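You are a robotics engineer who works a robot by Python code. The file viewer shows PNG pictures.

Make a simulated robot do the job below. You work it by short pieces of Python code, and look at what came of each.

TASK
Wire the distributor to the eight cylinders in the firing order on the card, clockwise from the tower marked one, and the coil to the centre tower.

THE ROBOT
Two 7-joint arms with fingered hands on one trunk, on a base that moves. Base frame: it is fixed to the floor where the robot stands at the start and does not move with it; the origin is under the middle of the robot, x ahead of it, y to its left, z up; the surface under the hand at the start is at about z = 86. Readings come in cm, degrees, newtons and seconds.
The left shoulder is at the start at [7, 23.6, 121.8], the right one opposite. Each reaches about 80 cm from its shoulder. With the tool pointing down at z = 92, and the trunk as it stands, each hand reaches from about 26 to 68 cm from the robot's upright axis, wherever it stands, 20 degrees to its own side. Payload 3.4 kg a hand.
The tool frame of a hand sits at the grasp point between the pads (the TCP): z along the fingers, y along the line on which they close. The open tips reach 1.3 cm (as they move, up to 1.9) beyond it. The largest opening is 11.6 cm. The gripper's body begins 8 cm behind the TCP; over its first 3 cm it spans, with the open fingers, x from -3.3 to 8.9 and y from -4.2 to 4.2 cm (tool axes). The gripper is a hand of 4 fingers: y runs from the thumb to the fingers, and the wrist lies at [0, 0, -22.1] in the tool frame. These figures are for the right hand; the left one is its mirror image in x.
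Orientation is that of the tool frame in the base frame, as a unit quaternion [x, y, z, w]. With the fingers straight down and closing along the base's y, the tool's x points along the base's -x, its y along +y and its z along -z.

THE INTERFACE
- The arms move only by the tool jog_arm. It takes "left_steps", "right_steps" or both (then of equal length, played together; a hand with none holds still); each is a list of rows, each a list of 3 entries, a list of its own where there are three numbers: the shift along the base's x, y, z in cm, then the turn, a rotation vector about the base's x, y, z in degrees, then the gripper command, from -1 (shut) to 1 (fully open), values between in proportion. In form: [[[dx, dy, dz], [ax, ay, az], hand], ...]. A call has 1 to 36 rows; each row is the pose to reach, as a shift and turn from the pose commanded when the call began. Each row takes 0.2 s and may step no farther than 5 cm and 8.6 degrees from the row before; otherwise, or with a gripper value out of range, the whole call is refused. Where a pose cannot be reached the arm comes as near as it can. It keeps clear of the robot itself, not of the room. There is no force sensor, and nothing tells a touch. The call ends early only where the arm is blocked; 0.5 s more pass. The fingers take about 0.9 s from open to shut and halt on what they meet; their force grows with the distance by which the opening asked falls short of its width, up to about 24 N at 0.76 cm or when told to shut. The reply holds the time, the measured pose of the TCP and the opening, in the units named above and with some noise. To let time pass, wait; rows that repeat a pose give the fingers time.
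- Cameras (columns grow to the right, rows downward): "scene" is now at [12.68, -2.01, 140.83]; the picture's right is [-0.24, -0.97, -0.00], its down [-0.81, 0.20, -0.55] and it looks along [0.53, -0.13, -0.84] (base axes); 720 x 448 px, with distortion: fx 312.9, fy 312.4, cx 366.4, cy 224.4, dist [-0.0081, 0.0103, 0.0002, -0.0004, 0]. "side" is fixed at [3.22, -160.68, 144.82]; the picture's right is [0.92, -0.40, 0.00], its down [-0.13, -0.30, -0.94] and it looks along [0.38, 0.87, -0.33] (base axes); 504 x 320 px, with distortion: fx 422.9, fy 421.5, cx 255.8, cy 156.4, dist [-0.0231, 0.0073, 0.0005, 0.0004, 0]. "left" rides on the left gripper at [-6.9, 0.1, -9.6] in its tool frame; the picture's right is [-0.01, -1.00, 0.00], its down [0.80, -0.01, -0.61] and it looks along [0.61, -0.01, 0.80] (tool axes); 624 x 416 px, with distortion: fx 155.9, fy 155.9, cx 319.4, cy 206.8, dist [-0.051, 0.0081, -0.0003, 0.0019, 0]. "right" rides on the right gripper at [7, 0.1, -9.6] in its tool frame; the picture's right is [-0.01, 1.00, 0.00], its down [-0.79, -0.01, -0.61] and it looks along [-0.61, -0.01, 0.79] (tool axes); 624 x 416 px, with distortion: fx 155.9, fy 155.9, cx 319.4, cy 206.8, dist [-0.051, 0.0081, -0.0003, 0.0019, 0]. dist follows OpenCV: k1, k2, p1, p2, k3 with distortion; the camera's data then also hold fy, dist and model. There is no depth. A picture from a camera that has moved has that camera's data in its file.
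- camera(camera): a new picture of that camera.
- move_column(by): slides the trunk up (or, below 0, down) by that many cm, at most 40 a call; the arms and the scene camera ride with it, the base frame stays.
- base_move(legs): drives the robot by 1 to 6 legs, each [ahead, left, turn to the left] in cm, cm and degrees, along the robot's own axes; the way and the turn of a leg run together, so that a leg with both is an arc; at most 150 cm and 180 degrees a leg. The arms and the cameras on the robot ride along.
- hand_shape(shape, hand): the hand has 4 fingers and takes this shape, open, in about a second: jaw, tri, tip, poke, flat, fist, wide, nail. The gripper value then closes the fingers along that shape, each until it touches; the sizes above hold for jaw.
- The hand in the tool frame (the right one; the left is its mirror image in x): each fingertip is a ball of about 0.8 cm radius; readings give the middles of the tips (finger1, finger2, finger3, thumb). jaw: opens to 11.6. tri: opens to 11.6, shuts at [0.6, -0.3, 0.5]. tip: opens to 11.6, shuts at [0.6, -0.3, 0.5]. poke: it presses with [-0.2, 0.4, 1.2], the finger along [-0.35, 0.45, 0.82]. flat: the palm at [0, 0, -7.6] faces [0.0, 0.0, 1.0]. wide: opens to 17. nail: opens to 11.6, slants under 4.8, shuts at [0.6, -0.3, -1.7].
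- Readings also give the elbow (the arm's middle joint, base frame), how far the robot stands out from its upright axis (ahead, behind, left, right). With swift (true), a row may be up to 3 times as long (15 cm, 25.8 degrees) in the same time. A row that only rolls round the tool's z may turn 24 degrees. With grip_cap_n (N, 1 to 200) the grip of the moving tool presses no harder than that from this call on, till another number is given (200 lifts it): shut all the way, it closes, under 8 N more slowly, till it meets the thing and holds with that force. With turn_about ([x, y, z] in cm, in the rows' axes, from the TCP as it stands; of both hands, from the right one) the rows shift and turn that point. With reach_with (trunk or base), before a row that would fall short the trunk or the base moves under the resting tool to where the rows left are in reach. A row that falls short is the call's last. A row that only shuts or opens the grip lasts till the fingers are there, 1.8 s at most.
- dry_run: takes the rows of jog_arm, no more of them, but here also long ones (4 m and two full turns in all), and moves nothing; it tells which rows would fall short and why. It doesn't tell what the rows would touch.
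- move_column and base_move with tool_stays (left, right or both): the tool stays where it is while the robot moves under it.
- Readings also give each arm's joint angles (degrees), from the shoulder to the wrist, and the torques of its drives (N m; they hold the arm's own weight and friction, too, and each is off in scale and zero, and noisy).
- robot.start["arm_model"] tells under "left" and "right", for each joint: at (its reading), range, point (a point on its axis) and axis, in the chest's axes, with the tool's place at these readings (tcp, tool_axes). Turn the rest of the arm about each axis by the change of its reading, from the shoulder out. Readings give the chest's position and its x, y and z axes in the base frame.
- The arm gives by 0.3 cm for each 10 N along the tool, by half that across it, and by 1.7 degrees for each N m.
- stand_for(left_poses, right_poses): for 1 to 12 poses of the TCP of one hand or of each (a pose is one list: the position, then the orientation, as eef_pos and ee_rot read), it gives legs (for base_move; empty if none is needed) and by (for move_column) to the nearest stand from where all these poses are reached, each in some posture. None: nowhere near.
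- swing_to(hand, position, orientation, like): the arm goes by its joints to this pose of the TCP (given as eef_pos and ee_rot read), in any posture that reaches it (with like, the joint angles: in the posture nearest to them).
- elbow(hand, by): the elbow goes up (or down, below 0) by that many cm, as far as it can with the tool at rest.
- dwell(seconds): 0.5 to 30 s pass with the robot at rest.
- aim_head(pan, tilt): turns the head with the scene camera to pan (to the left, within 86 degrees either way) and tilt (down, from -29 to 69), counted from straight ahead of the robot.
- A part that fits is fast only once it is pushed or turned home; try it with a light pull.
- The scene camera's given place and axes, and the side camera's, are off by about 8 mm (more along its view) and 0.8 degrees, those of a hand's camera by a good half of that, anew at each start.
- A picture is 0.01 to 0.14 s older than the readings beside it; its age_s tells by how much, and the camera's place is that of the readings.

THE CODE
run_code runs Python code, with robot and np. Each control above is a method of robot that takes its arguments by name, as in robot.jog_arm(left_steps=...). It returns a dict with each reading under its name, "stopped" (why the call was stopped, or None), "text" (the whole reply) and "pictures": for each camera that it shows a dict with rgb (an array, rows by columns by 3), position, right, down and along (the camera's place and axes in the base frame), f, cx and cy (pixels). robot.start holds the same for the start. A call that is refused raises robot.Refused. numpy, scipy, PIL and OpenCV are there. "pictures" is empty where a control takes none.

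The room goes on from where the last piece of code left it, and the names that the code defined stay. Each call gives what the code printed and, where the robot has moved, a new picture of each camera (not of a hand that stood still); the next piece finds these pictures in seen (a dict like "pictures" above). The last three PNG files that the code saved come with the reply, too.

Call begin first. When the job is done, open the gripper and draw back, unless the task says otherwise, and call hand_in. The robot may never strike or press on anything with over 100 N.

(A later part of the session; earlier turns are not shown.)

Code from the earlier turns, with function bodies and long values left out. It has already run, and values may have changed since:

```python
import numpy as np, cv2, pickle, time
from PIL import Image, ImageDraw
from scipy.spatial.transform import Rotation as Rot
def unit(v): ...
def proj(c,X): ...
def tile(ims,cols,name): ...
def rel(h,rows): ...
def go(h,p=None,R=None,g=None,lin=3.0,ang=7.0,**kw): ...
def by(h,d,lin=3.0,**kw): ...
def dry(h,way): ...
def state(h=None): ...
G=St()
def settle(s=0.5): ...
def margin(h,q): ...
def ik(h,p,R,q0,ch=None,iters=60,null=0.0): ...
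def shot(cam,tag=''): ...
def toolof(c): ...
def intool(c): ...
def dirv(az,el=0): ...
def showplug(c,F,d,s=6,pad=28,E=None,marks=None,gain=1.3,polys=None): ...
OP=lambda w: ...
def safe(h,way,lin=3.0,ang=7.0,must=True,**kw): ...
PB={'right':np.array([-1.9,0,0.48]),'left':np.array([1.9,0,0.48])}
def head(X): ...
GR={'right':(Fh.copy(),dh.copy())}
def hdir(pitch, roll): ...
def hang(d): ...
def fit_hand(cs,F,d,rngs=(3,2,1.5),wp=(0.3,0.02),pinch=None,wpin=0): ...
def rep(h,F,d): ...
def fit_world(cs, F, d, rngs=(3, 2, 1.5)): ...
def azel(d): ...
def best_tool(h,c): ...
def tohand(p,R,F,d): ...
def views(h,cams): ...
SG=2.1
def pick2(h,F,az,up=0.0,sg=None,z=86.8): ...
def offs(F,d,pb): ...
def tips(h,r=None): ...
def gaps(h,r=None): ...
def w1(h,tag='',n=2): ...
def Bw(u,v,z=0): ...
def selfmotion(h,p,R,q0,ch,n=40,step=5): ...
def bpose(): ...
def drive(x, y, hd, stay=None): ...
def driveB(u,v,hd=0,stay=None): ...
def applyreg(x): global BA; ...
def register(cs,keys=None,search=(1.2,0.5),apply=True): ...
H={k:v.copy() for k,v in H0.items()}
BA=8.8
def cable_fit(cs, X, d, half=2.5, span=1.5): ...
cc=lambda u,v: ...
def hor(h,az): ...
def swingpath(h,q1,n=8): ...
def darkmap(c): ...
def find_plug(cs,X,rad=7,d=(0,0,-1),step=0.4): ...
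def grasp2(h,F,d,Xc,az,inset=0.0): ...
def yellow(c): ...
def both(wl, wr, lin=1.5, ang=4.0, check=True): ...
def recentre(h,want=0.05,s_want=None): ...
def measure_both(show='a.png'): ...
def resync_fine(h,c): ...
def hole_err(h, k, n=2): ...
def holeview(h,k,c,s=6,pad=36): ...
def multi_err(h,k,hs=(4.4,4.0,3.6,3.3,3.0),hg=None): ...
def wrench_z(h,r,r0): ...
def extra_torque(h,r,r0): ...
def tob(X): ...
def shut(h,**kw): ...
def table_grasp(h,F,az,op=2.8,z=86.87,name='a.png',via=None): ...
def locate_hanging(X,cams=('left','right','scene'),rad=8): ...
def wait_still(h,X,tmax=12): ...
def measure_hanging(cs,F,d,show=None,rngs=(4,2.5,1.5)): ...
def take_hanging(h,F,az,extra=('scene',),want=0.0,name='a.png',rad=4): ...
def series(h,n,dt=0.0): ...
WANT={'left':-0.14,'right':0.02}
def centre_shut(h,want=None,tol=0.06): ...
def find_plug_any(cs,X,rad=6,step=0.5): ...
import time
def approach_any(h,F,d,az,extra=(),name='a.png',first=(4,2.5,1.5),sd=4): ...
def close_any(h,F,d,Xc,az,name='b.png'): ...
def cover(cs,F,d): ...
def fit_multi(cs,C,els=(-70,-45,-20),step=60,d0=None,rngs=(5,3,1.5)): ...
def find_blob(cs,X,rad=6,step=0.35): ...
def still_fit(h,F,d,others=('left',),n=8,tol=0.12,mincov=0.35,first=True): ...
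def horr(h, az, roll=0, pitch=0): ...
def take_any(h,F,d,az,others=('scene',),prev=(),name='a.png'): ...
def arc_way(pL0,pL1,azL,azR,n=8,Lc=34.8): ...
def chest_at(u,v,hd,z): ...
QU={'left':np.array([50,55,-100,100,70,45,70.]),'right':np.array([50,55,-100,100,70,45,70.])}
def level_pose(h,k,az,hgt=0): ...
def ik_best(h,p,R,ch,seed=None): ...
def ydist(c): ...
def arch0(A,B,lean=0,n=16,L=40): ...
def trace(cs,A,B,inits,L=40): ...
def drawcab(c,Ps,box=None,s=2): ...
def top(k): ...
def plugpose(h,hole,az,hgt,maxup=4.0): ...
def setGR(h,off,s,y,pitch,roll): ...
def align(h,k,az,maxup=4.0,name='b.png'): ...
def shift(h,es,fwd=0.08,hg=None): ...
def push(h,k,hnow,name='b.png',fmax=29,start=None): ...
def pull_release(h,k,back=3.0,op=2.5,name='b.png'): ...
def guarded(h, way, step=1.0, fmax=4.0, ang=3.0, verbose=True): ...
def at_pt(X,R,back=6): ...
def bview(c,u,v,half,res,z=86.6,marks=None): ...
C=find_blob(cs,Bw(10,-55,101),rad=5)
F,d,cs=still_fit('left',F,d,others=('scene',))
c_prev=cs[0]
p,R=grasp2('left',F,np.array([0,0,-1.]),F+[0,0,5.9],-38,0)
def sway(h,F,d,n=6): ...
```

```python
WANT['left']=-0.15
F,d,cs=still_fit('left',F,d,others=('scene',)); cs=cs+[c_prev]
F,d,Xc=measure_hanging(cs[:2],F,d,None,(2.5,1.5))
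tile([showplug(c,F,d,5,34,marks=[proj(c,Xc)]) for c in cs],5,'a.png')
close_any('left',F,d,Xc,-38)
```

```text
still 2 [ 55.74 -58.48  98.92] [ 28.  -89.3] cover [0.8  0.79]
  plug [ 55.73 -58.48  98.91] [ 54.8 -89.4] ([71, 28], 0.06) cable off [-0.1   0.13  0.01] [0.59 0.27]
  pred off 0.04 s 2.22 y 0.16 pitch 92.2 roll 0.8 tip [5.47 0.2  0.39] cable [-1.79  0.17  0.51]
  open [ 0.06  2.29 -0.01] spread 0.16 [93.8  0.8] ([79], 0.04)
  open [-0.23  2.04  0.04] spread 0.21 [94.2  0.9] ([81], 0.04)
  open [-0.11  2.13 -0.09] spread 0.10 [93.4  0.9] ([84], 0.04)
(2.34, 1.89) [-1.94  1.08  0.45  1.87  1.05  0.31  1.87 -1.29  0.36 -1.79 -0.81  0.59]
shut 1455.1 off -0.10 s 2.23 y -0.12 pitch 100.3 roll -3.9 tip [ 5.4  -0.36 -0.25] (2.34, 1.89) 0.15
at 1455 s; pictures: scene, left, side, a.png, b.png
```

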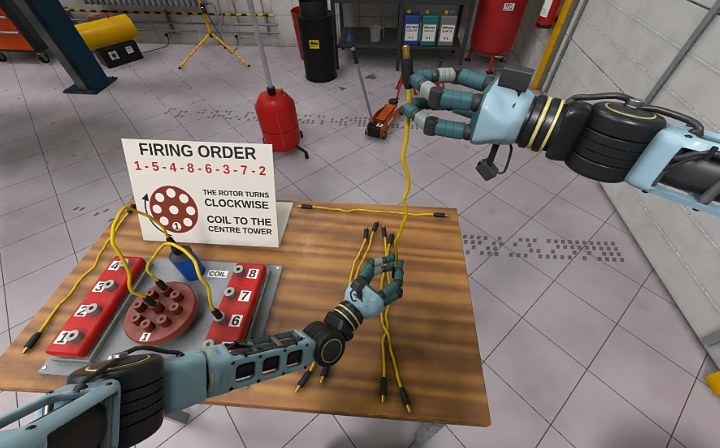

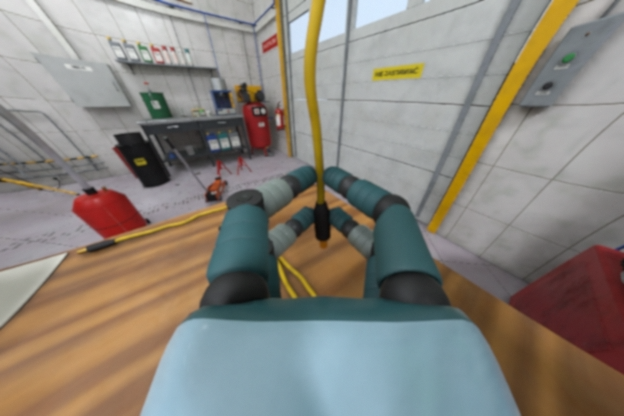

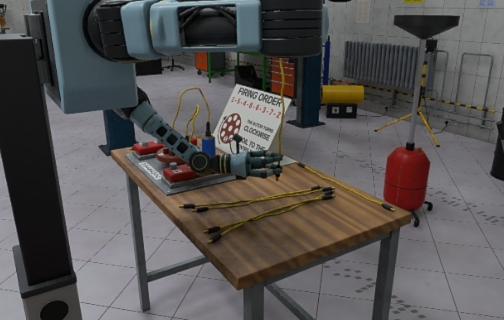

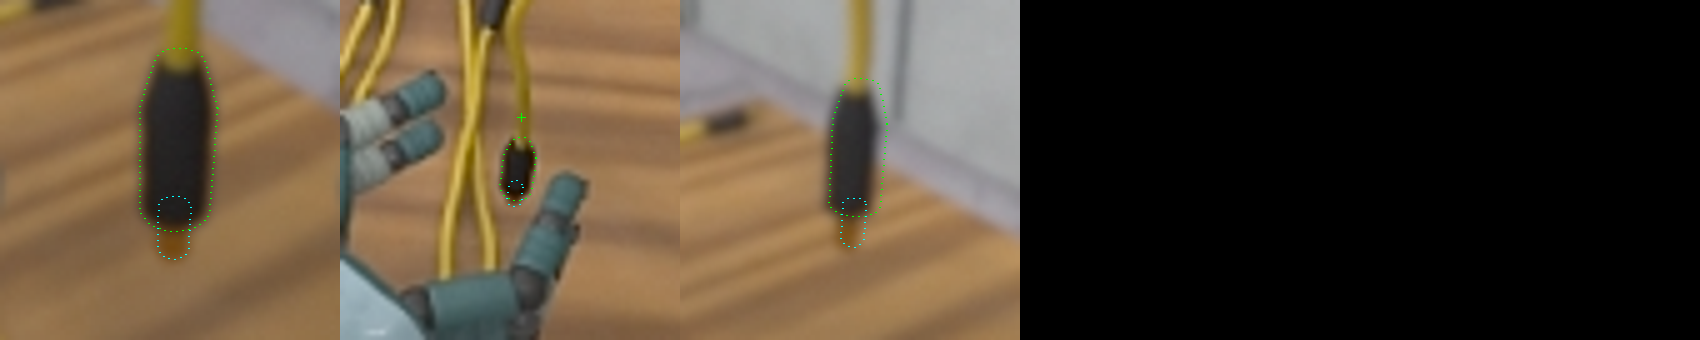

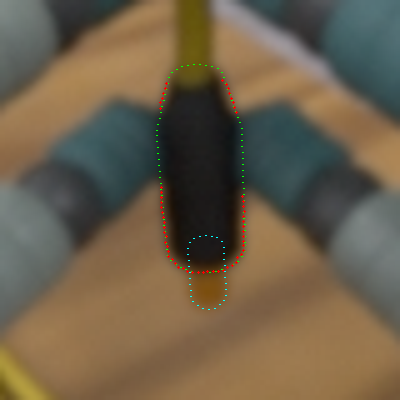

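```python
src='''
def centre_shut(h,want=None,tol=0.05,wait=5,nshot=4):
    x=PB[h][0]; want=WANT[h] if want is None else want
    for i in range(4):
        settle(wait if i==0 else 1.5); o=[]; F,d=GR[h]; pr=[]
        for j in range(nshot):
            F,d,E,q=fit_hand([intool(shot(h))],F,d,rngs=(4,2,1.5)); o.append(offs(F,d,PB[h])); pr.append(hang(d))
            if j<nshot-1: settle(0.5)
        o=np.array(o); sp=np.ptp(o[:,0]); o=o.mean(0); GR[h]=(F,d)
        e=np.array([np.sign(x)*(o[1]-SG),o[2],o[0]-want]); print('  open',o,'spread %.2f'%sp,np.mean(pr,0).round(1),q)
        if abs(e[2])<tol and abs(e[1])<0.12 and abs(e[0])<0.15 and sp<0.13: break
        if np.abs(e).max()>1.0 or q[0][0]<35: raise RuntimeError('plug not where expected')
        if i<3:
            if np.abs(e).max()>0.04: by(h,G.cmd[h][1].apply(e*0.9),lin=0.2); GR[h]=(F-e*0.9,d)
            if sp>=0.13: settle(6)
    print(shut(h),tips(h).ravel()); return w1(h,'shut')
def regrip(h,want=None,tip=0.0,name='b.png'):
    go(h,g=OP(3.0)); p,R=G.cmd[h]
    if tip:
        R2=R*Rot.from_euler('y',tip*(-1 if h=='right' else 1),degrees=True); go(h,p+R.apply(PB[h])-R2.apply(PB[h]),R2,ang=2)
    GR[h]=(PB[h]+SG*hdir(90*np.sign(PB[h][0]),0),hdir(90*np.sign(PB[h][0]),0))
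    centre_shut(h,want).save(name)
'''
open('lib35.py','w').write(src); exec(src)
R=G.cmd['left'][1]; print(R.apply([0,0,1]),(R*Rot.from_euler('y',4,degrees=True)).apply([0,0,1]))
regrip('left',-0.1,4); print(gaps('right'))
```

```text
[ 0.87 -0.49  0.04] [ 0.87 -0.49 -0.03]
  open [-0.08  2.13  0.04] spread 0.38 [88.4  1.2] ([78], 0.05)
  open [-0.08  2.14 -0.01] spread 0.05 [88.8  1.3] ([79], 0.03)
(2.42, 1.75) [-1.95  0.99  0.56  1.89  1.15  0.39  1.91 -1.27  0.42 -1.81 -0.76  0.66]
shut 1476.8 off -0.15 s 2.19 y -0.12 pitch 94.3 roll -0.1 tip [ 5.42 -0.12  0.07] (2.42, 1.75) 0.08
(1.22, 1.96)
at 1477 s; pictures: scene, left, side, b.png
```

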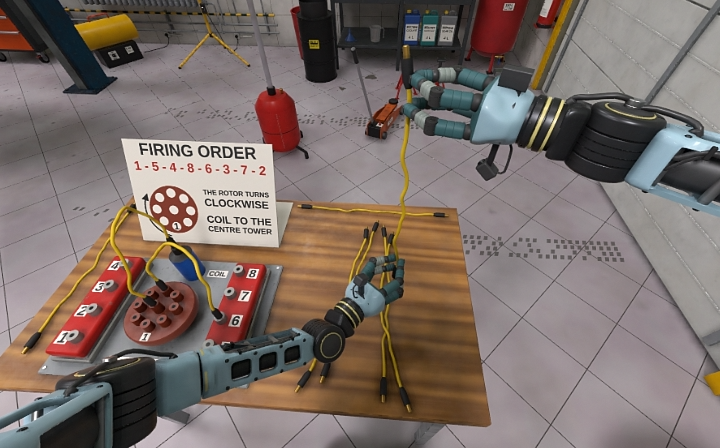

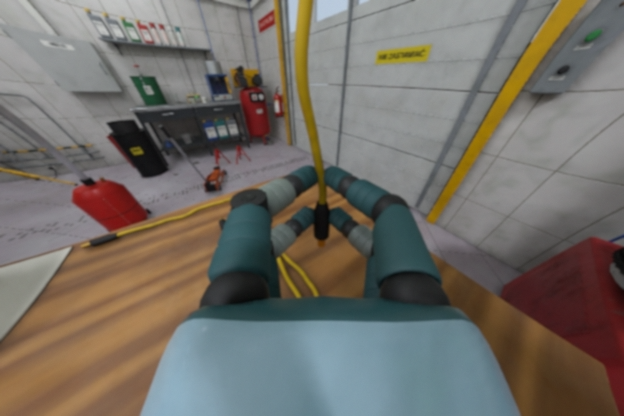

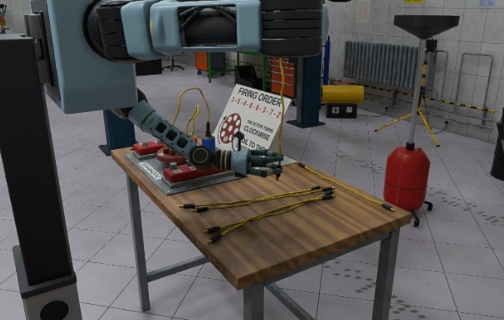

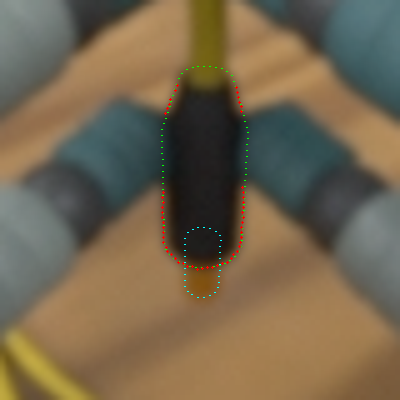

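```python
src='''
def baton(C0,C1,tR,tL,n=8,La=34.4,toe=22,eaz=-90,rev=False):
    # C: centre; tR,tL: twist (deg) at psi=0,90,180. psi=0: right on top
    e=dirv(eaz+BA); f=dirv(eaz+90+BA); up=np.array([0,0,1.]); wl=[]; wr=[]
    for i in range(n+1):
        s=i/n; ps=np.pi*s; nn=np.cos(ps)*up+np.sin(ps)*e; m=np.cross(nn,f); C=C0+(C1-C0)*s; b=np.radians(toe*np.sin(ps)); out=[]
        for h,t,sg in(('left',tL,-1),('right',tR,1)):
            ta=np.radians(np.interp(s,[0,0.5,1],t)); z=np.cos(ta)*f+np.sin(ta)*m; R=Rot.from_matrix(np.array([-nn,np.cross(z,-nn),z]).T)
            R=Rot.from_rotvec(m*b*(-sg))*R if False else R*Rot.from_euler('y',b*sg)
            A=C+sg*nn*La/2*(np.sin(b)/b if b>1e-3 else 1); out.append((A-R.apply([1.9*sg,0,0.48]),R))
        wl.append(out[0]); wr.append(out[1])
    return (wl[::-1],wr[::-1]) if rev else (wl,wr)
def dry2(wl,wr):
    return robot.dry_run(left_steps=rel('left',[(w[0],w[1],G.grip['left']) for w in wl]),right_steps=rel('right',[(w[0],w[1],G.grip['right']) for w in wr]))['text'].split('fingertips')[0][:420]
def jtrack(h,way,ch=None):
    q=np.array(G.last[h+'_joint angles']); out=[]
    for w in way: q,e=ik(h,w[0],w[1],q,ch,null=0.15,iters=25); out.append(np.r_[q,e].round())
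    return np.array(out)
'''
open('lib36.py','w').write(src); exec(src)
pR,RR=G.cmd['right']; pL,RL=G.cmd['left']; C0=(pR+RR.apply([1.9,0,.48])+pL+RL.apply([-1.9,0,.48]))/2; print(tob(C0),np.linalg.norm(pR+RR.apply([1.9,0,.48])-pL-RL.apply([-1.9,0,.48])))
wl,wr=baton(C0,Bw(10,-52,121.5),(64,8,-30),(-38,5,55))
for a,b in zip(wl,wr): print(tob(a[0]),tob(a[1].apply([0,0,1])+H['T0']*[1,1,0]),tob(b[0]),tob(b[1].apply([0,0,1])+H['T0']*[1,1,0]))
print(dry2(wl[:5],wr[:5])); print(jtrack('left',wl)); print(jtrack('right',wr))
```

```text
[  9.8  -54.81 122.4 ] 35.40982879655798
[  9.42 -54.52 103.3 ] [ 0.79 -0.62  0.  ] [  9.59 -55.24 141.5 ] [0.44 0.9  0.  ]
[  9.65 -47.07 104.69] [ 0.88 -0.47 -0.04] [  9.7  -61.9  139.87] [0.64 0.76 0.15]
[  9.89 -40.72 108.77] [ 0.92 -0.38 -0.  ] [  9.89 -67.49 135.59] [0.78 0.59 0.21]
[ 10.08 -36.41 114.85] [ 0.93 -0.36  0.05] [ 10.07 -71.09 129.33] [0.87 0.46 0.19]
[ 10.16 -34.68 121.97] [ 0.92 -0.37  0.08] [ 10.16 -72.13 121.99] [0.92 0.37 0.13]
[ 10.12 -35.72 129.09] [ 0.89 -0.43  0.13] [ 10.13 -70.41 114.64] [0.94 0.33 0.11]
[  9.99 -39.32 135.14] [ 0.83 -0.53  0.15] [ 10.   -66.1  108.32] [0.95 0.32 0.06]
[  9.83 -44.92 139.2 ] [ 0.73 -0.67  0.12] [  9.79 -59.72 104.  ] [0.93 0.38 0.  ]
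[  9.72 -51.61 140.6 ] [ 0.57 -0.82  0.  ] [  9.58 -52.24 102.4 ] [ 0.87  0.5  -0.  ]
every row is in reach
left 
[[  30.   23.  -79.   73.   76.   34.   57.    0.]
 [  20.   32.  -67.   86.   87.   32.   22.    0.]
 [  15.   42.  -60.   97.   94.   33.   -6.    0.]
 [  14.   52.  -56.  108.  100.   34.  -32.    0.]
 [  18.   62.  -53.  119.  111.   33.  -61.    0.]
 [  26.   67.  -54.  126.  121.   31.  -90.    0.]
 [  41.   68.  -59.  129.  135.   26. -121.    0.]
 [  67.   64.  -77.  127.  147.   20. -144.    0.]
 [  98.   54. -102.  119.  146.   11. -144.    0.]]
[[ 93.  60. -94. 113.  12.  11. -11.   0.]
 [ 41.  66. -46. 122.  27.   2. -29.   0.]
 [  5.  54. -15. 125.  30.  -1. -30.   0.]
 [ -8.  42.  -8. 123.  35.   0. -24.   0.]
 [-13.  36. -10. 116.  44.   4. -15.   0.]
 [-10.  33. -21. 105.  52.  15.  -3.   0.]
 [ -4.  29. -32.  94.  58.  22.  12.   0.]
 [  3.  24. -43.  84.  62.  25.  30.   0.]
 [ 14.  19. -57.  74.  62.  28.  56.   0.]]
at 1477 s; pictures: scene, side
```

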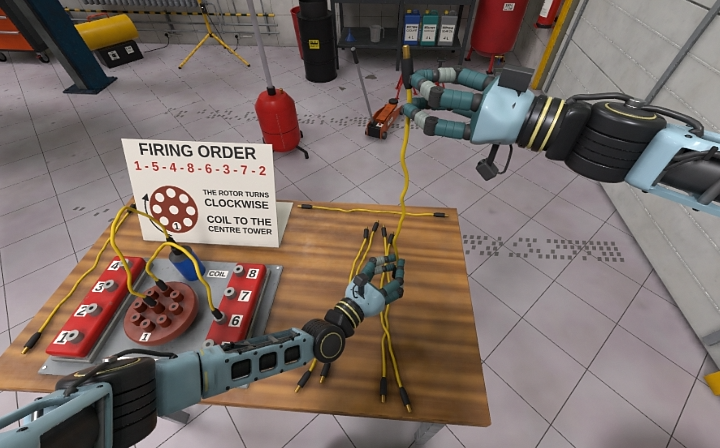

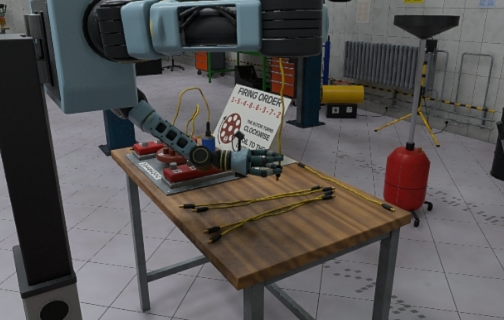

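```python
both(wl[:5],wr[:5],lin=1.2,ang=4); print(gaps('left'),gaps('right')); state()
ims=[Image.fromarray(shot('scene')['rgb'])]
print(dry2(wl[5:],wr[5:]))
both(wl[5:],wr[5:],lin=1.2,ang=4); print(gaps('left'),gaps('right')); state(); w1('left'); ims[0].save('a.png')
```

```text
(2.42, 1.75) (1.22, 1.92)
left p [ 53.44 -38.37 121.99] dcmd [-0.08 -0.08  0.02] dang [-0.04 -0.28  0.03] open 0.01 jaw J [23.5, 63.7, -59.8, 119.2, 111.3, 36.0, -59.1] elb [9.15, -14.76, 129.54]
right p [ 59.67 -75.6  121.94] dcmd [ 0.42 -0.3  -0.05] dang [ 0.2   0.39 -0.05] open 0.0 jaw J [-12.2, 35.4, -9.8, 116.1, 40.3, 2.9, -11.4] elb [13.64, -101.66, 119.42]
t 1484.2 base [2.38, -63.48, 8.9] chest [2.89, -63.65, 142.1]
every row is in reach
left 
(2.42, 1.75) (1.08, 1.64)
left p [ 55.49 -55.04 140.77] dcmd [-0.19  0.05  0.17] dang [ 0.2   0.27 -0.19] open 0.01 jaw J [98.2, 54.8, -101.2, 119.8, 149.5, 10.9, -147.2] elb [20.61, -15.81, 144.0]
right p [ 55.84 -55.95 102.42] dcmd [ 0.2  -0.22  0.02] dang [-0.15 -0.05  0.38] open 0.0 jaw J [13.2, 19.4, -55.9, 74.2, 59.2, 27.2, 57.3] elb [21.8, -91.1, 116.59]
t 1490.6 base [2.38, -63.48, 8.9] chest [3.02, -63.47, 142.15]
 1490.6 off -0.18 s 2.17 y -0.12 pitch 93.2 roll 0.7 tip [ 5.41 -0.07  0.1 ] (2.42, 1.75) 0.13
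at 1491 s; pictures: scene, right, left, side, a.png
```

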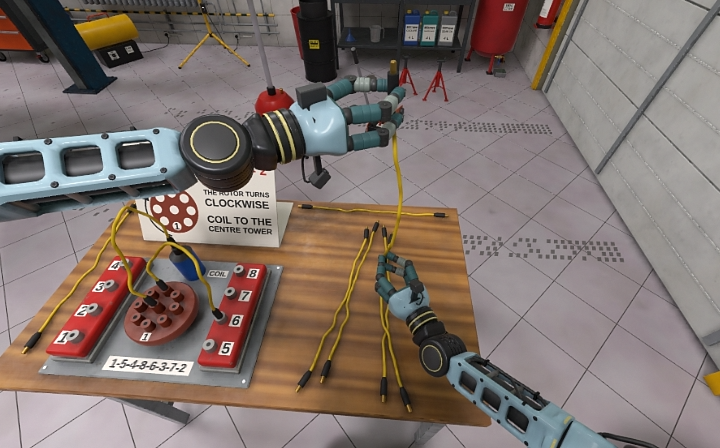

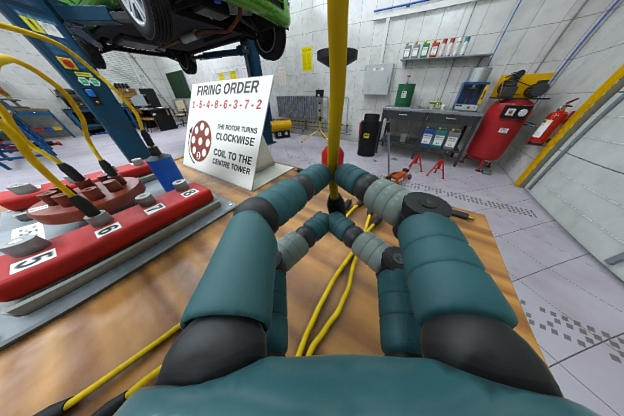

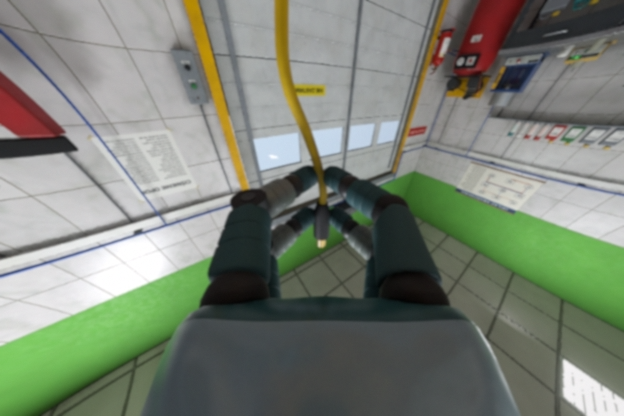

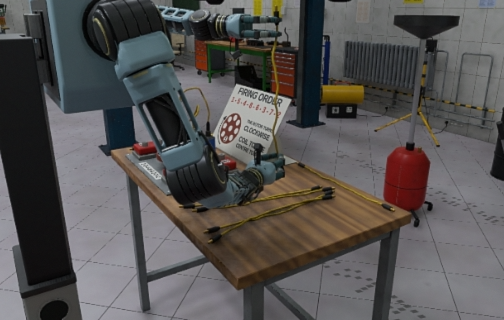

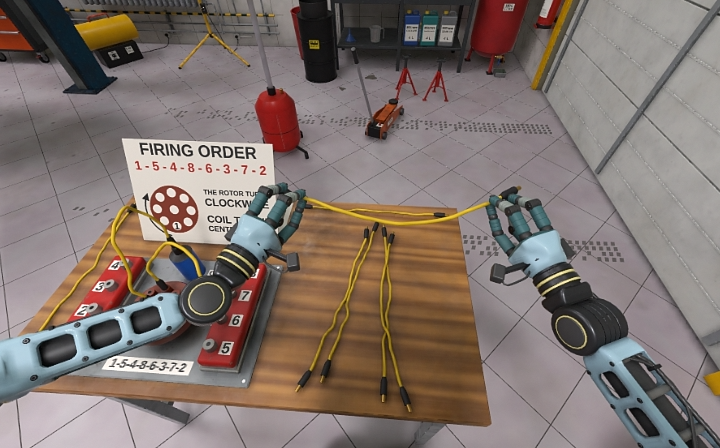

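```python
by('right',[0,0,-0.7],lin=0.3); go('right',g=OP(6)); p,R=G.cmd['right']; go('right',p-R.apply([0,0,2]),lin=0.7); settle(8)
cs=[shot('right'),shot('scene')]
C=find_blob(cs,p+[0,0,-2],rad=3.5,step=0.25); print(tob(C)); F,d,cv=fit_multi(cs,C,d0=np.array([0,0,-1.]))
F,d,cs=still_fit('right',F,d,others=('scene',))
F,d,Xc=measure_hanging(cs,F,d,None,(2.5,1.5))
tile([showplug(c,F,d,5,34,marks=[proj(c,Xc)]) for c in cs],5,'a.png')
```

```text
[  9.58 -52.24  98.7 ]
  multi [ 55.63 -55.89  97.73] [-125.   -87.3] cover [0.69 0.06] y 0.72
  still 3 [ 55.   -56.18  97.81] [-129.4  -87.5] cover [0.6  0.64]
  plug [ 55.   -56.18  97.8 ] [-128.4  -87.5] ([64, 21], 0.08) cable off [-0.36 -0.29  0.12] [0.74 0.43]
at 1509 s; pictures: scene, right, side, a.png
```

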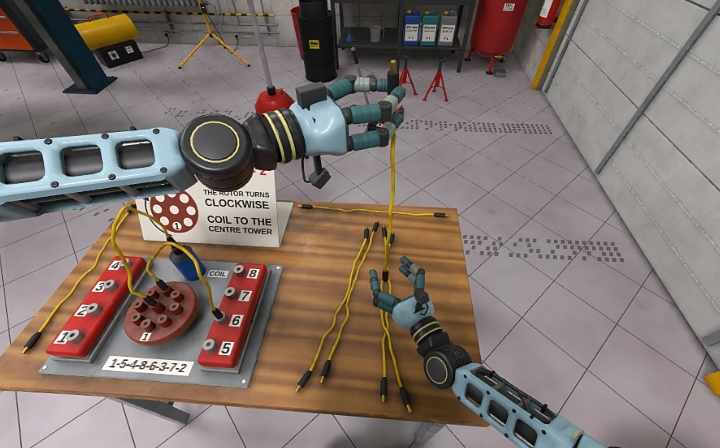

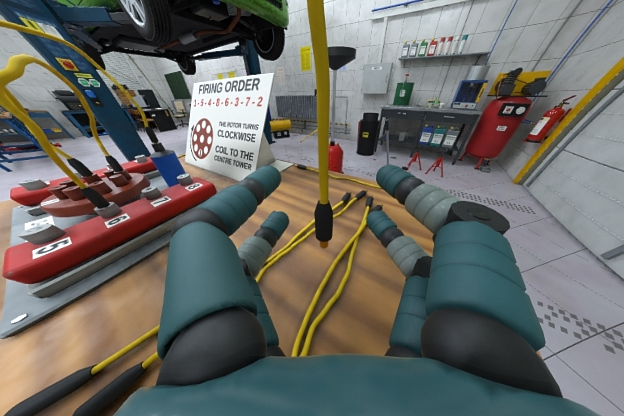

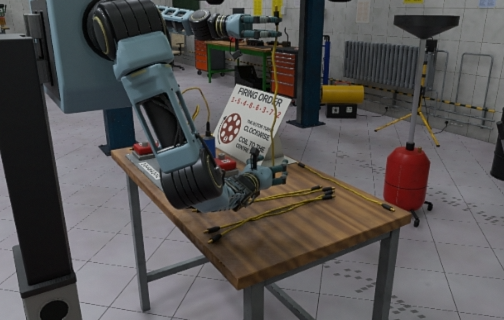

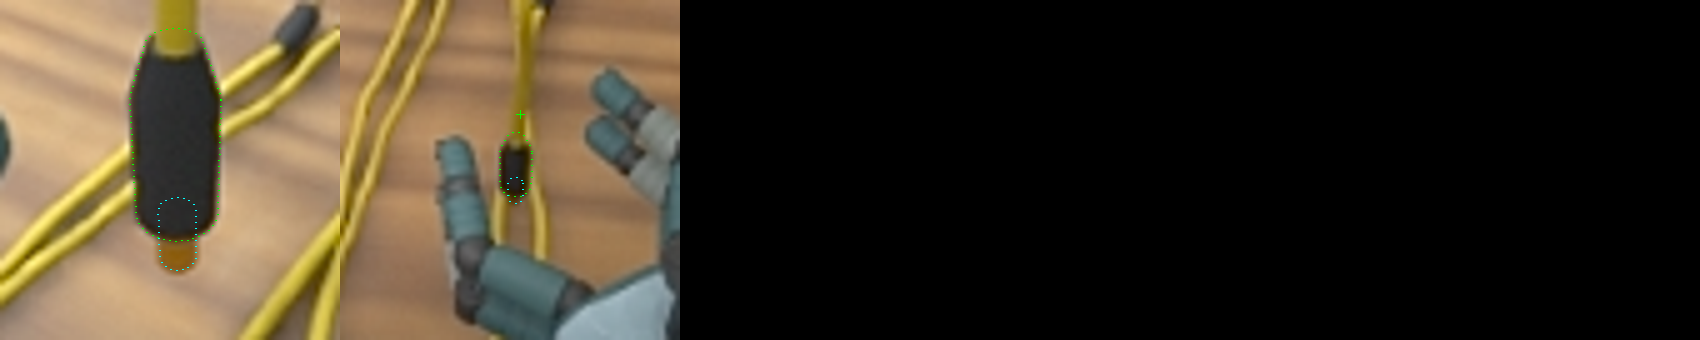

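```python
src='''
def close_any(h,F,d,az,tip=2.0,name='b.png',want=None):
    p,R=grasp2(h,F,d,F-5.9*d,az,0); R2=R*Rot.from_euler('y',tip*(-1 if h=='right' else 1),degrees=True); p=p+R.apply(PB[h])-R2.apply(PB[h]); R=R2
    safe(h,[(p,R,OP(3.2))],lin=0.8); settle()
    c=shot(h); pt,Rt=best_tool(h,c); GR[h]=tohand(pt,Rt,F,d); print('  pred',rep(h,*GR[h]))
    centre_shut(h,want,wait=2).save(name); g=gaps(h)
    if not(2.2<g[0]<2.7 and 1.45<g[1]<2.15): raise RuntimeError('grip not as expected')
'''
open('lib37.py','w').write(src); exec(src)
WANT['left']=-0.09
close_any('right',F,d,30)
```

```text
pred off -0.22 s 2.08 y -0.39 pitch -87.9 roll 0.1 tip [-5.34 -0.39  0.39]
  open [-0.07  2.21 -0.22] spread 0.46 [-87.6   0.2] ([74], 0.09)
  open [ 0.13  2.19 -0.07] spread 0.02 [-89.9  -0. ] ([76], 0.03)
  open [-0.01  2.09  0.04] spread 0.01 [-88.7  -0. ] ([76], 0.06)
(2.49, 1.72) [ 1.86  0.94  0.54 -1.89  1.33  0.4  -1.93 -1.16  0.5   1.76 -0.78  0.73]
shut 1531.5 off 0.07 s 2.18 y 0.07 pitch -93.7 roll -2.3 tip [-5.42 -0.07  0.33] (2.49, 1.72) 0.07
at 1531 s; pictures: scene, right, side, b.png
```

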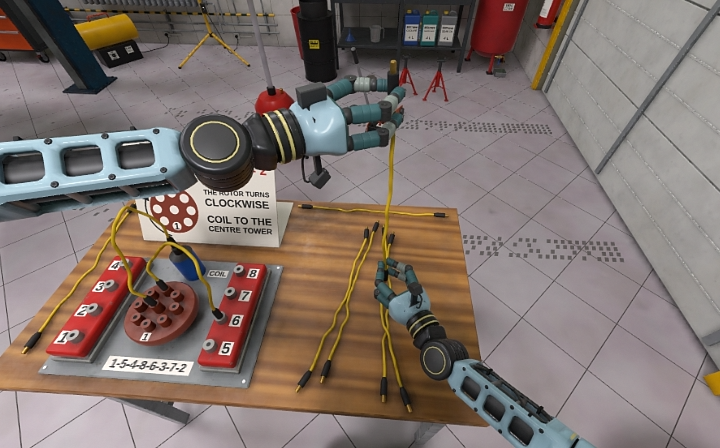

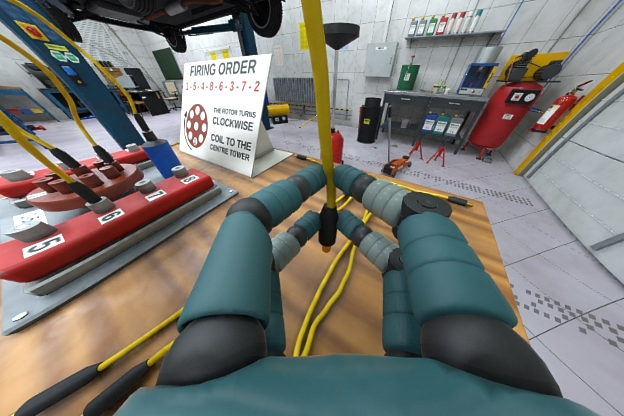

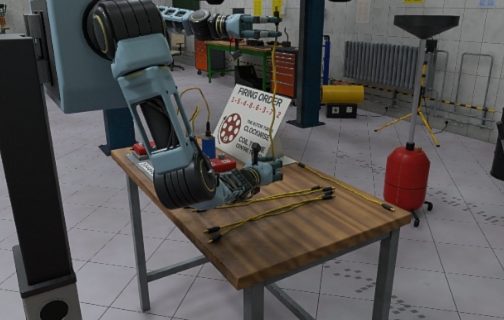

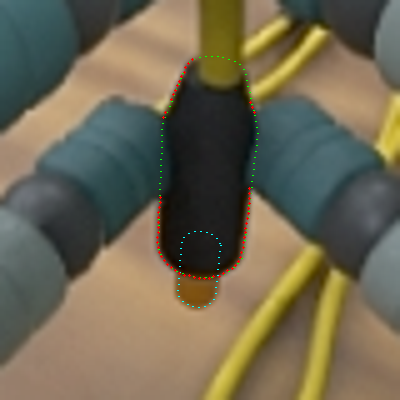

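```python
src='''
def plan_base(kL,azL,kR,azR,us=(-45,-41),vs=(-20,-12,-4,4,12),hds=(-10,0,10),zs=(136,141),top=5,hg=23):
    out=[]
    for u in us:
      for v in vs:
        for hd in hds:
          for z in zs:
            r=[]
            for h,k,az in(('left',kL,azL),('right',kR,azR)):
                for g,zz in((0,z),(hg,142)):
                    ch=chest_at(u,v,hd,zz); q,e=ik(h,*level_pose(h,k,az,g),QU[h],ch,iters=22,null=0.4); m=margin(h,q); m[1]=min(q[1]-5,100-q[1]); r.append((e,m.min(),q))
                    if e>0.3: break
                if e>0.3: break
            if len(r)==4 and r[-1][0]<0.3: out.append((min(x[1] for x in r),u,v,hd,z,r[0][2].round(),r[2][2].round()))
    out.sort(key=lambda x:-x[0])
    for o in out[:top]: print(round(o[0]),*o[1:])
def arcL(AR1,e0,e1,azL1,azR0,azR1,lean=15,n=8,Lc=34.6):
    # left hand on top comes down along a circle; e: direction right end -> left end (board az)
    pR,RR=G.cmd['right']; AR0=pR+RR.apply([1.9,0,.48]); wl=[];wr=[]; up=np.array([0,0,1.])
    for i in range(1,n+1):
        s=i/n; th=np.pi*s; ea=e0+(e1-e0)*s; e=dirv(ea+BA); f=dirv(ea-90+BA); T=Rot.from_rotvec(np.cross(up,f)*np.radians(lean*min(1,2*s))); t=T.apply(up); f2=T.apply(f)
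        A=AR0+(AR1-AR0)*s; R=T*hor('right',azR0+(azR1-azR0)*s); wr.append((A-R.apply([1.9,0,.48]),R))
        tg=np.cos(th)*t+np.sin(th)*e; R=Rot.from_matrix(np.array([tg,np.cross(f2,tg),f2]).T)
        R=R*Rot.from_euler('x',-(azL1-(e1-90))*s**2,degrees=True)
        wl.append((A+Lc/th*((1-np.cos(th))*e+np.sin(th)*t)-R.apply([-1.9,0,.48]),R))
    return wl,wr
def showway(wl,wr):
    o=H['T0']*[1,1,0]
    for a,b in zip(wl,wr): print(tob(a[0]).round(1),tob(a[1].apply([0,0,1])+o),'|',tob(b[0]).round(1),tob(b[1].apply([0,0,1])+o))
'''
open('lib38.py','w').write(src); exec(src)
t=time.time(); plan_base('T4',-42,'c8',72); print(time.time()-t)
wl,wr=arcL(Bw(11,-63,121),35,105,-50,30,60); showway(wl,wr); print(dry2(wl[:4],wr[:4])); print(jtrack('left',wl)); print(jtrack('right',wr))
```

```text
28 -45 -12 10 136 [  47.   43. -103.   82.   63.   43.   85.] [  54.   36. -111.   51.   42.   61.  119.]
27 -45 -4 10 136 [  44.   35. -100.   83.   72.   38.   72.] [  52.   41. -111.   45.   39.   71.  123.]
22 -45 -20 10 136 [  50.   49. -106.   77.   54.   50.   99.] [  54.   27. -110.   50.   46.   54.  115.]
22 -41 -20 10 136 [  47.   55. -106.   84.   54.   51.   94.] [  53.   34. -109.   64.   49.   50.  106.]
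20 -41 -12 10 136 [  44.   48. -104.   90.   64.   44.   80.] [  53.   43. -110.   65.   44.   57.  111.]
2.091320037841797
[ 15.9 -49.7 141.1] [ 0.7  -0.71 -0.07] | [  8.8 -53.7 103.8] [ 0.83  0.56 -0.01]
[ 21.2 -45.8 140.2] [ 0.81 -0.56 -0.18] | [  9. -55. 106.] [ 0.79  0.61 -0.03]
[ 23.7 -41.2 137.6] [ 0.85 -0.4  -0.34] | [  9.1 -56.3 108.2] [ 0.75  0.66 -0.07]
[ 23.2 -36.9 133.8] [ 0.8  -0.29 -0.52] | [  9.2 -57.7 110.5] [ 0.69  0.71 -0.11]
[ 19.  -33.9 129.8] [ 0.72 -0.31 -0.62] | [  9.5 -59.2 112.7] [ 0.64  0.76 -0.13]
[ 13.7 -33.8 125.7] [ 0.65 -0.45 -0.61] | [  9.7 -60.6 114.9] [ 0.59  0.79 -0.15]
[  8.5 -36.5 122. ] [ 0.62 -0.64 -0.45] | [ 10.  -62.1 117.1] [ 0.53  0.83 -0.17]
[  4.5 -41.5 119.2] [ 0.63 -0.77 -0.11] | [ 10.3 -63.5 119.3] [ 0.48  0.86 -0.18]
left hand would fall short: row 3, 4 (row 3: joint 3, 5 at its end (1 is at the shoulder); short by 2.9 cm and 14.0 degrees; another posture of the arm reaches the last pose; with reach_with the robot looks for a place from which the rows are in reach)
left 
[[ 118.   44. -122.  110.  151.   18. -111.    0.]
 [ 133.   31. -141.  103.  157.   21.  -75.    0.]
 [ 141.   21. -147.  100.  164.   17.  -46.    9.]
 [ 149.   17. -147.  105.  164.    8.  -13.   20.]
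 [ 153.   25. -147.  114.  163.    4.    8.   23.]
 [ 151.   43. -147.  122.  163.    4.   17.   21.]
 [ 120.   66. -143.  120.  155.    4.   21.    0.]
 [  -3.   48.  -22.  119.  104.  -18.   41.    0.]]
[[  14.   26.  -58.   80.   61.   25.   63.    0.]
 [  16.   32.  -59.   87.   62.   20.   70.    0.]
 [  21.   39.  -61.   93.   63.   16.   78.    0.]
 [  28.   47.  -67.   97.   62.   13.   89.    0.]
 [  40.   53.  -77.  100.   57.   15.  102.    0.]
 [  54.   58.  -90.  101.   48.   17.  117.    0.]
 [  67.   60. -101.  100.   39.   21.  131.    0.]
 [  79.   62. -111.   99.   30.   26.  143.    0.]]
at 1531 s; pictures: scene, side
```

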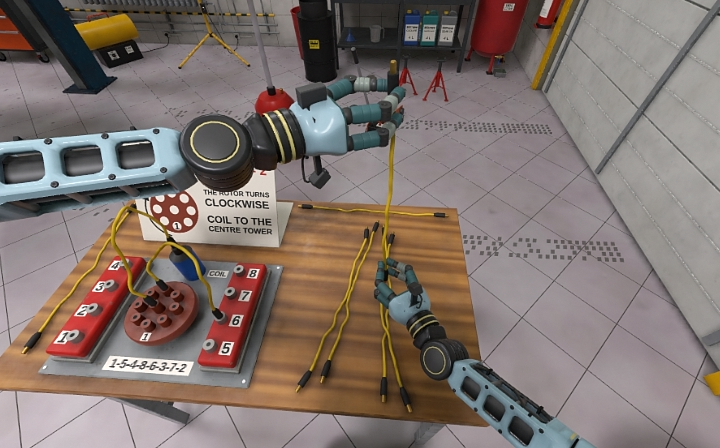

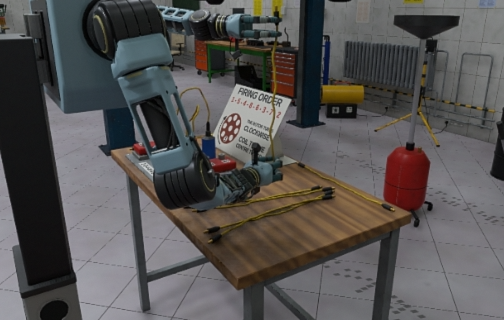

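```python
src='''
def arcL(AR1,es,azLs,azRs,lean=15,n=8,Lc=34.4):
    pR,RR=G.cmd['right']; AR0=pR+RR.apply([1.9,0,.48]); wl=[];wr=[]; up=np.array([0,0,1.]); I=lambda s,v: np.interp(s,np.linspace(0,1,len(v)),v)
    for i in range(1,n+1):
        s=i/n; th=np.pi*s; ea=I(s,es); e=dirv(ea+BA); f=dirv(ea-90+BA); ax=np.cross(up,f); T=Rot.from_rotvec(ax*np.radians(lean*min(1,2*s))); t=T.apply(up)
        A=AR0+(AR1-AR0)*s; R=T*hor('right',I(s,azRs)); wr.append((A-R.apply([1.9,0,.48]),R))
        R=Rot.from_rotvec(ax*np.radians(lean*max(0,2*s-1)))*horr('left',I(s,azLs),180*(1-s))
        wl.append((A+Lc/th*((1-np.cos(th))*e+np.sin(th)*t)-R.apply([-1.9,0,.48]),R))
    return wl,wr
'''
open('lib39.py','w').write(src); exec(src)
wl,wr=arcL(Bw(11,-63,121),(35,65,100),(-55,-42,-30,-32,-50),(30,60)); showway(wl,wr); print(dry2(wl[:5],wr[:5])); print(jtrack('left',wl)); print(jtrack('right',wr))
```

```text
[ 15.9 -49.7 140.9] [ 0.66 -0.75  0.  ] | [  8.8 -53.6 103.8] [ 0.83  0.56 -0.01]
[ 21.4 -46.3 139.9] [ 0.74 -0.67 -0.  ] | [  9. -55. 106.] [ 0.79  0.61 -0.03]
[ 24.6 -42.1 137.3] [ 0.81 -0.59  0.  ] | [  9.1 -56.3 108.2] [ 0.75  0.66 -0.05]
[ 25.  -38.2 133.4] [ 0.87 -0.5  -0.  ] | [  9.3 -57.7 110.5] [ 0.7   0.71 -0.09]
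[ 21.5 -35.1 129.3] [ 0.86 -0.51 -0.06] | [  9.5 -59.1 112.7] [ 0.65  0.76 -0.11]
[ 16.5 -34.5 125.3] [ 0.84 -0.53 -0.12] | [  9.7 -60.6 114.9] [ 0.59  0.8  -0.13]
[ 11.2 -36.7 121.7] [ 0.74 -0.66 -0.14] | [ 10. -62. 117.] [ 0.54  0.83 -0.15]
[  6.4 -41.1 119.2] [ 0.63 -0.77 -0.13] | [ 10.3 -63.5 119.2] [ 0.48  0.86 -0.17]
every row is in reach
left 
[[  99.   49. -102.  108.  148.   12. -121.    0.]
 [  94.   47.  -99.   98.  147.   11. -100.    0.]
 [  86.   48.  -93.   93.  146.   11.  -81.    0.]
 [  75.   51.  -85.   94.  145.   15.  -65.    0.]
 [  64.   59.  -78.  101.  145.   11.  -45.    0.]
 [  52.   65.  -71.  110.  144.   12.  -24.    0.]
 [  27.   65.  -49.  113.  137.   -0.   -1.    0.]
 [  15.   60.  -43.  115.  142.   -8.   13.    0.]]
[[  14.   26.  -58.   80.   61.   25.   63.    0.]
 [  17.   32.  -59.   87.   62.   21.   70.    0.]
 [  21.   39.  -62.   92.   62.   17.   79.    0.]
 [  28.   46.  -68.   96.   61.   15.   91.    0.]
 [  39.   53.  -77.   99.   56.   16.  103.    0.]
 [  52.   57.  -88.  100.   48.   18.  117.    0.]
 [  65.   60.  -99.  100.   38.   22.  131.    0.]
 [  77.   62. -108.   99.   30.   26.  143.    0.]]
at 1531 s; pictures: scene, side
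```

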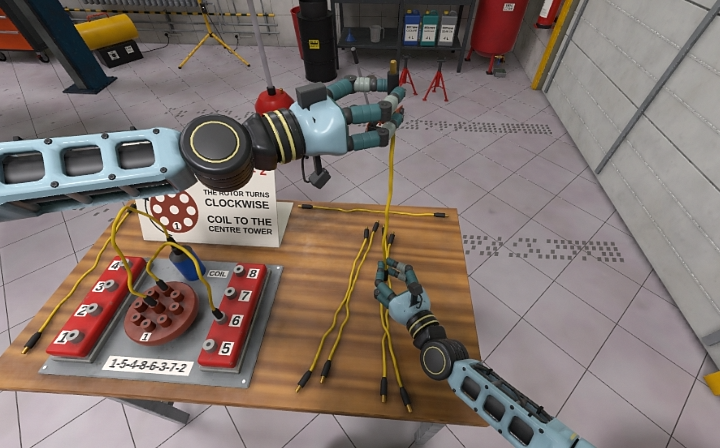

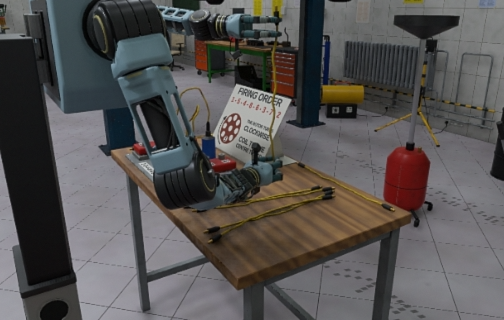

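```python
both(wl[:5],wr[:5],lin=1.2,ang=4); ims=[Image.fromarray(shot('scene')['rgb'])]
both(wl[5:],wr[5:],lin=1.2,ang=4); settle(); state(); measure_both(); ims[0].save('b.png')
```

```text
left p [ 50.69 -45.4  119.38] dcmd [-0.12 -0.14  0.15] dang [ 0.25 -0.07 -0.06] open 0.01 jaw J [14.6, 60.5, -42.3, 116.3, 142.9, -7.4, 11.9] elb [8.39, -15.88, 127.85]
right p [ 58.45 -67.05 119.17] dcmd [ 0.4  -0.3  -0.07] dang [0.29 0.41 0.27] open 0.03 jaw J [77.0, 61.7, -108.2, 98.7, 28.6, 26.6, 144.9] elb [31.36, -106.16, 137.86]
t 1543.7 base [2.38, -63.48, 8.9] chest [3.15, -63.6, 142.15]
left own   off -0.18 s 2.14 y -0.13 pitch 95.1 roll 0.5 tip [ 5.36 -0.1  -0.01] (2.42, 1.75)
left multi off -0.21 s 2.11 y -0.13 pitch 94.1 roll 0.6 tip [ 5.34 -0.09  0.02] ([54, 32, 21], 0.24)
right own   off 0.05 s 2.15 y 0.08 pitch -93.4 roll -2.2 tip [-5.39 -0.06  0.33] (2.49, 1.74)
right multi off -0.04 s 2.10 y 0.07 pitch -91.6 roll -2.0 tip [-5.35 -0.06  0.34] ([60, 36, 23], 0.18)
at 1544 s; pictures: scene, right, left, side, a.png, b.png
```

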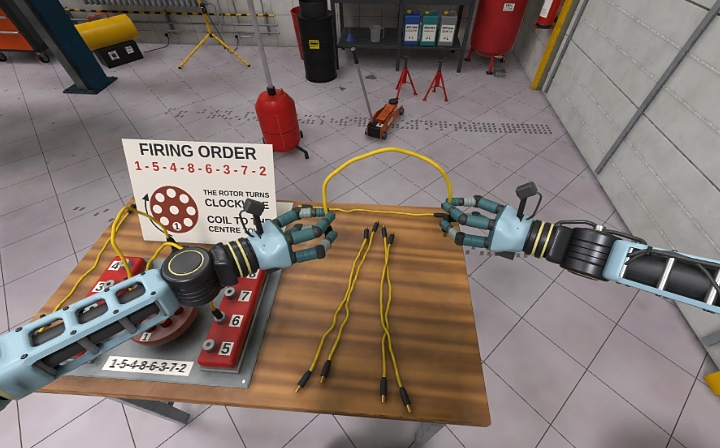

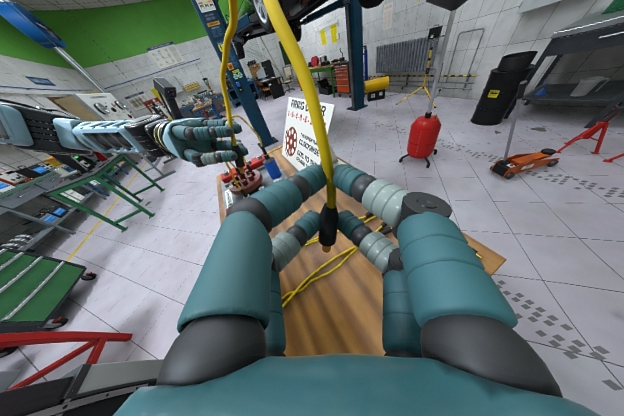

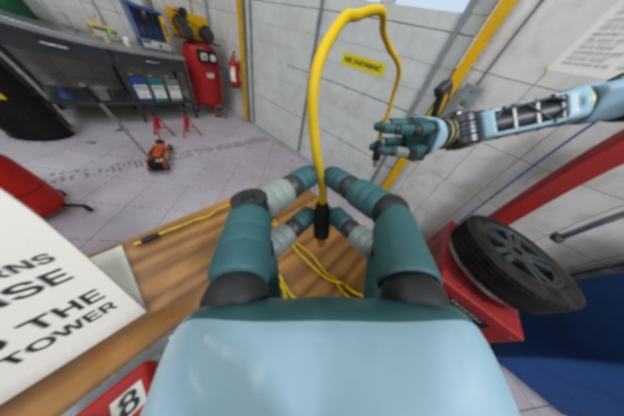

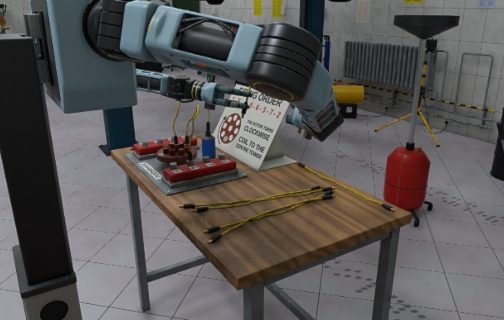

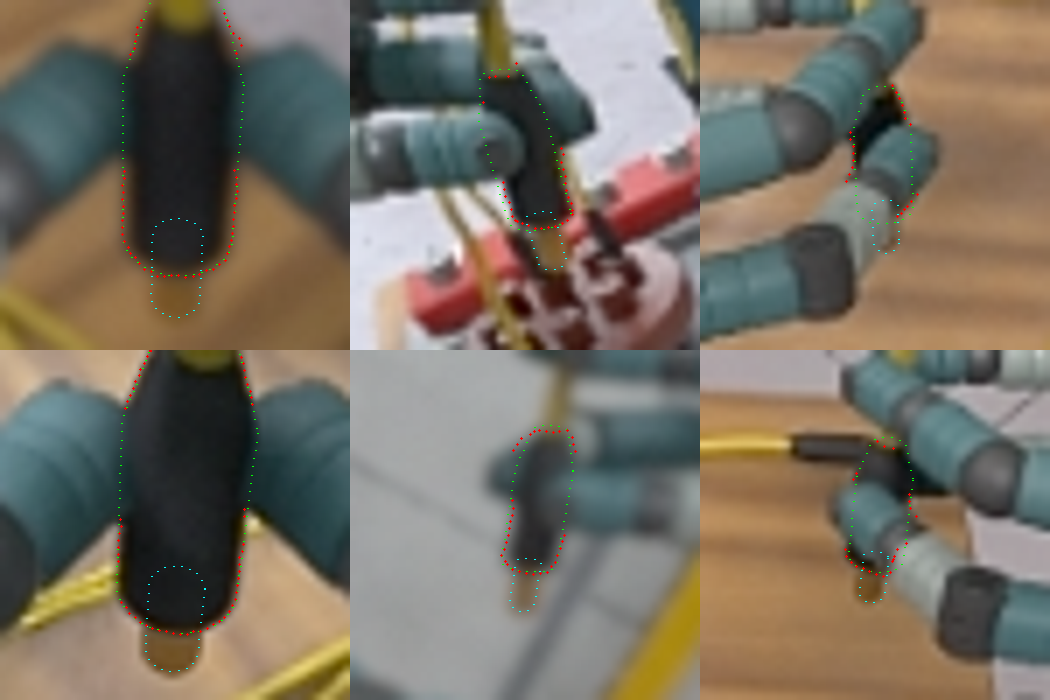

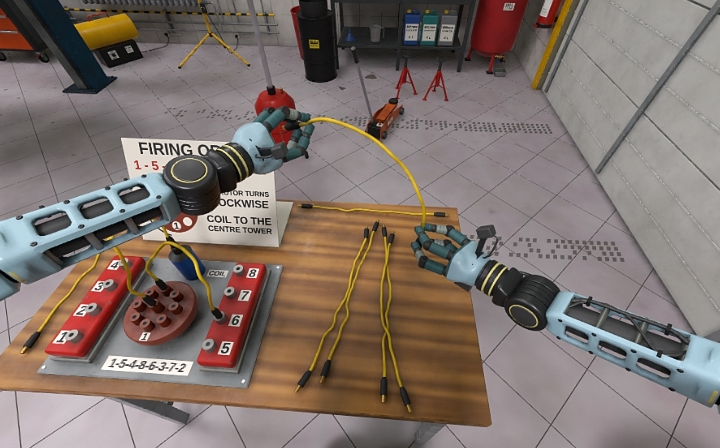

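```python
src='''
def pairA(h):
    p,R=G.cmd[h]; return p+R.apply([1.9*(1 if h=='right' else -1),0,.48])
def tiltpose(AL,AR,azL,azR,lean):
    e=unit((AL-AR)*[1,1,0]); T=Rot.from_rotvec(e*np.radians(lean)); RL=T*hor('left',azL); RR=T*hor('right',azR)
    return (AL-RL.apply([-1.9,0,.48]),RL),(AR-RR.apply([1.9,0,.48]),RR)
def bow(show=None,leans=(0,40,80),cams=('scene','left','right')):
    cs=[shot(k) for k in cams]; A,B=pairA('left'),pairA('right')
    P,cost=trace2(cs,A,B,[arch0(A,B,l,14,35.3) for l in leans],35.3); m=P[5:10].mean(0)-(A+B)/2; f=np.cross([0,0,1.],unit((B-A)*[1,1,0]))
    print('bow lean %.0f height %.1f out %.1f cost %.1f'%(np.degrees(np.arctan2(m@f,m[2])),m[2],m@f,cost))
    if show: tile([drawcab(c,[P]) for c in cs],3,show)
    return P
'''
open('lib40.py','w').write(src); exec(src)
s2=open('lib28.py').read(); s2=s2[s2.index('def trace('):s2.index('def drawcab')].replace('def trace(','def trace2(').replace(',seg[0][:2],seg[-1][:2]]',']'); open('lib41.py','w').write(s2); exec(s2)
P=bow()
AL,AR=Bw(7,-43,121),Bw(11.5,-62,120)
for lean in(35,50,65):
    a,b=tiltpose(AL,AR,-45,50,lean); print(lean,dry2([a],[b])[:150])
```

```text
bow lean 19 height 9.7 out 3.4 cost 1.8
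35 every row is in reach
left 
50 right hand would fall short: row 1 (row 1: joint 3, 7 at its end (1 is at the shoulder); short by 0.2 cm and 10.0 degrees; another posture of the arm 
65 right hand would fall short: row 1 (row 1: joint 3, 7 at its end (1 is at the shoulder); short by 0.5 cm and 26.0 degrees; another posture of the arm
at 1544 s; pictures: scene, side
```

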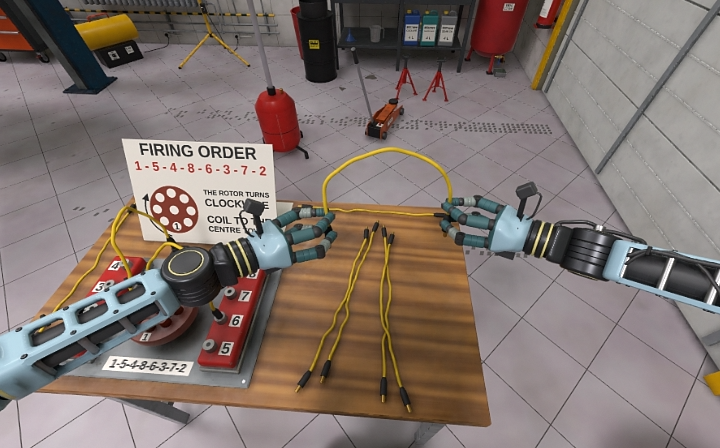

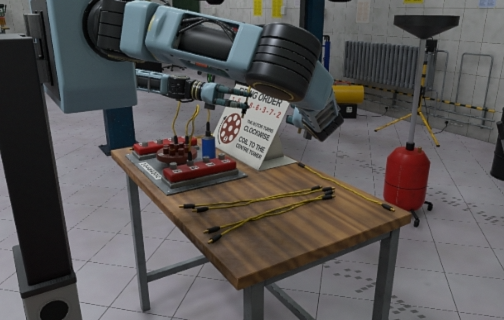

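```python
a,b=tiltpose(AL,AR,-45,55,35); both([a],[b],lin=1,ang=3); settle(); P=bow()
a,_=tiltpose(AL,AR,-60,55,70); print(dry('left',[(a[0],a[1],-1)])[:100])
safe('left',[(a[0],a[1],None)],lin=1,ang=3); settle(); P=bow('a.png'); state()
```

```text
bow lean 42 height 8.4 out 7.4 cost 1.9
every row is in reach
left fingertips at the last pose, as now bent (base frame): [[51.8, -46.8, 120
bow lean 61 height 5.3 out 9.4 cost 1.9
left p [ 49.83 -47.44 120.54] dcmd [ 0.03 -0.18  0.06] dang [ 0.18 -0.34  0.03] open 0.01 jaw J [53.3, 65.1, -76.1, 108.5, 151.4, -25.8, 69.6] elb [14.17, -14.14, 134.9]
right p [ 58.27 -66.07 118.64] dcmd [ 0.41 -0.17 -0.01] dang [-0.06  0.25  0.05] open 0.03 jaw J [102.6, 55.1, -132.3, 103.4, 25.1, 15.0, 172.5] elb [33.94, -104.09, 144.37]
t 1549.5 base [2.38, -63.48, 8.9] chest [3.09, -63.54, 142.7]
at 1549 s; pictures: scene, right, left, side, a.png
```

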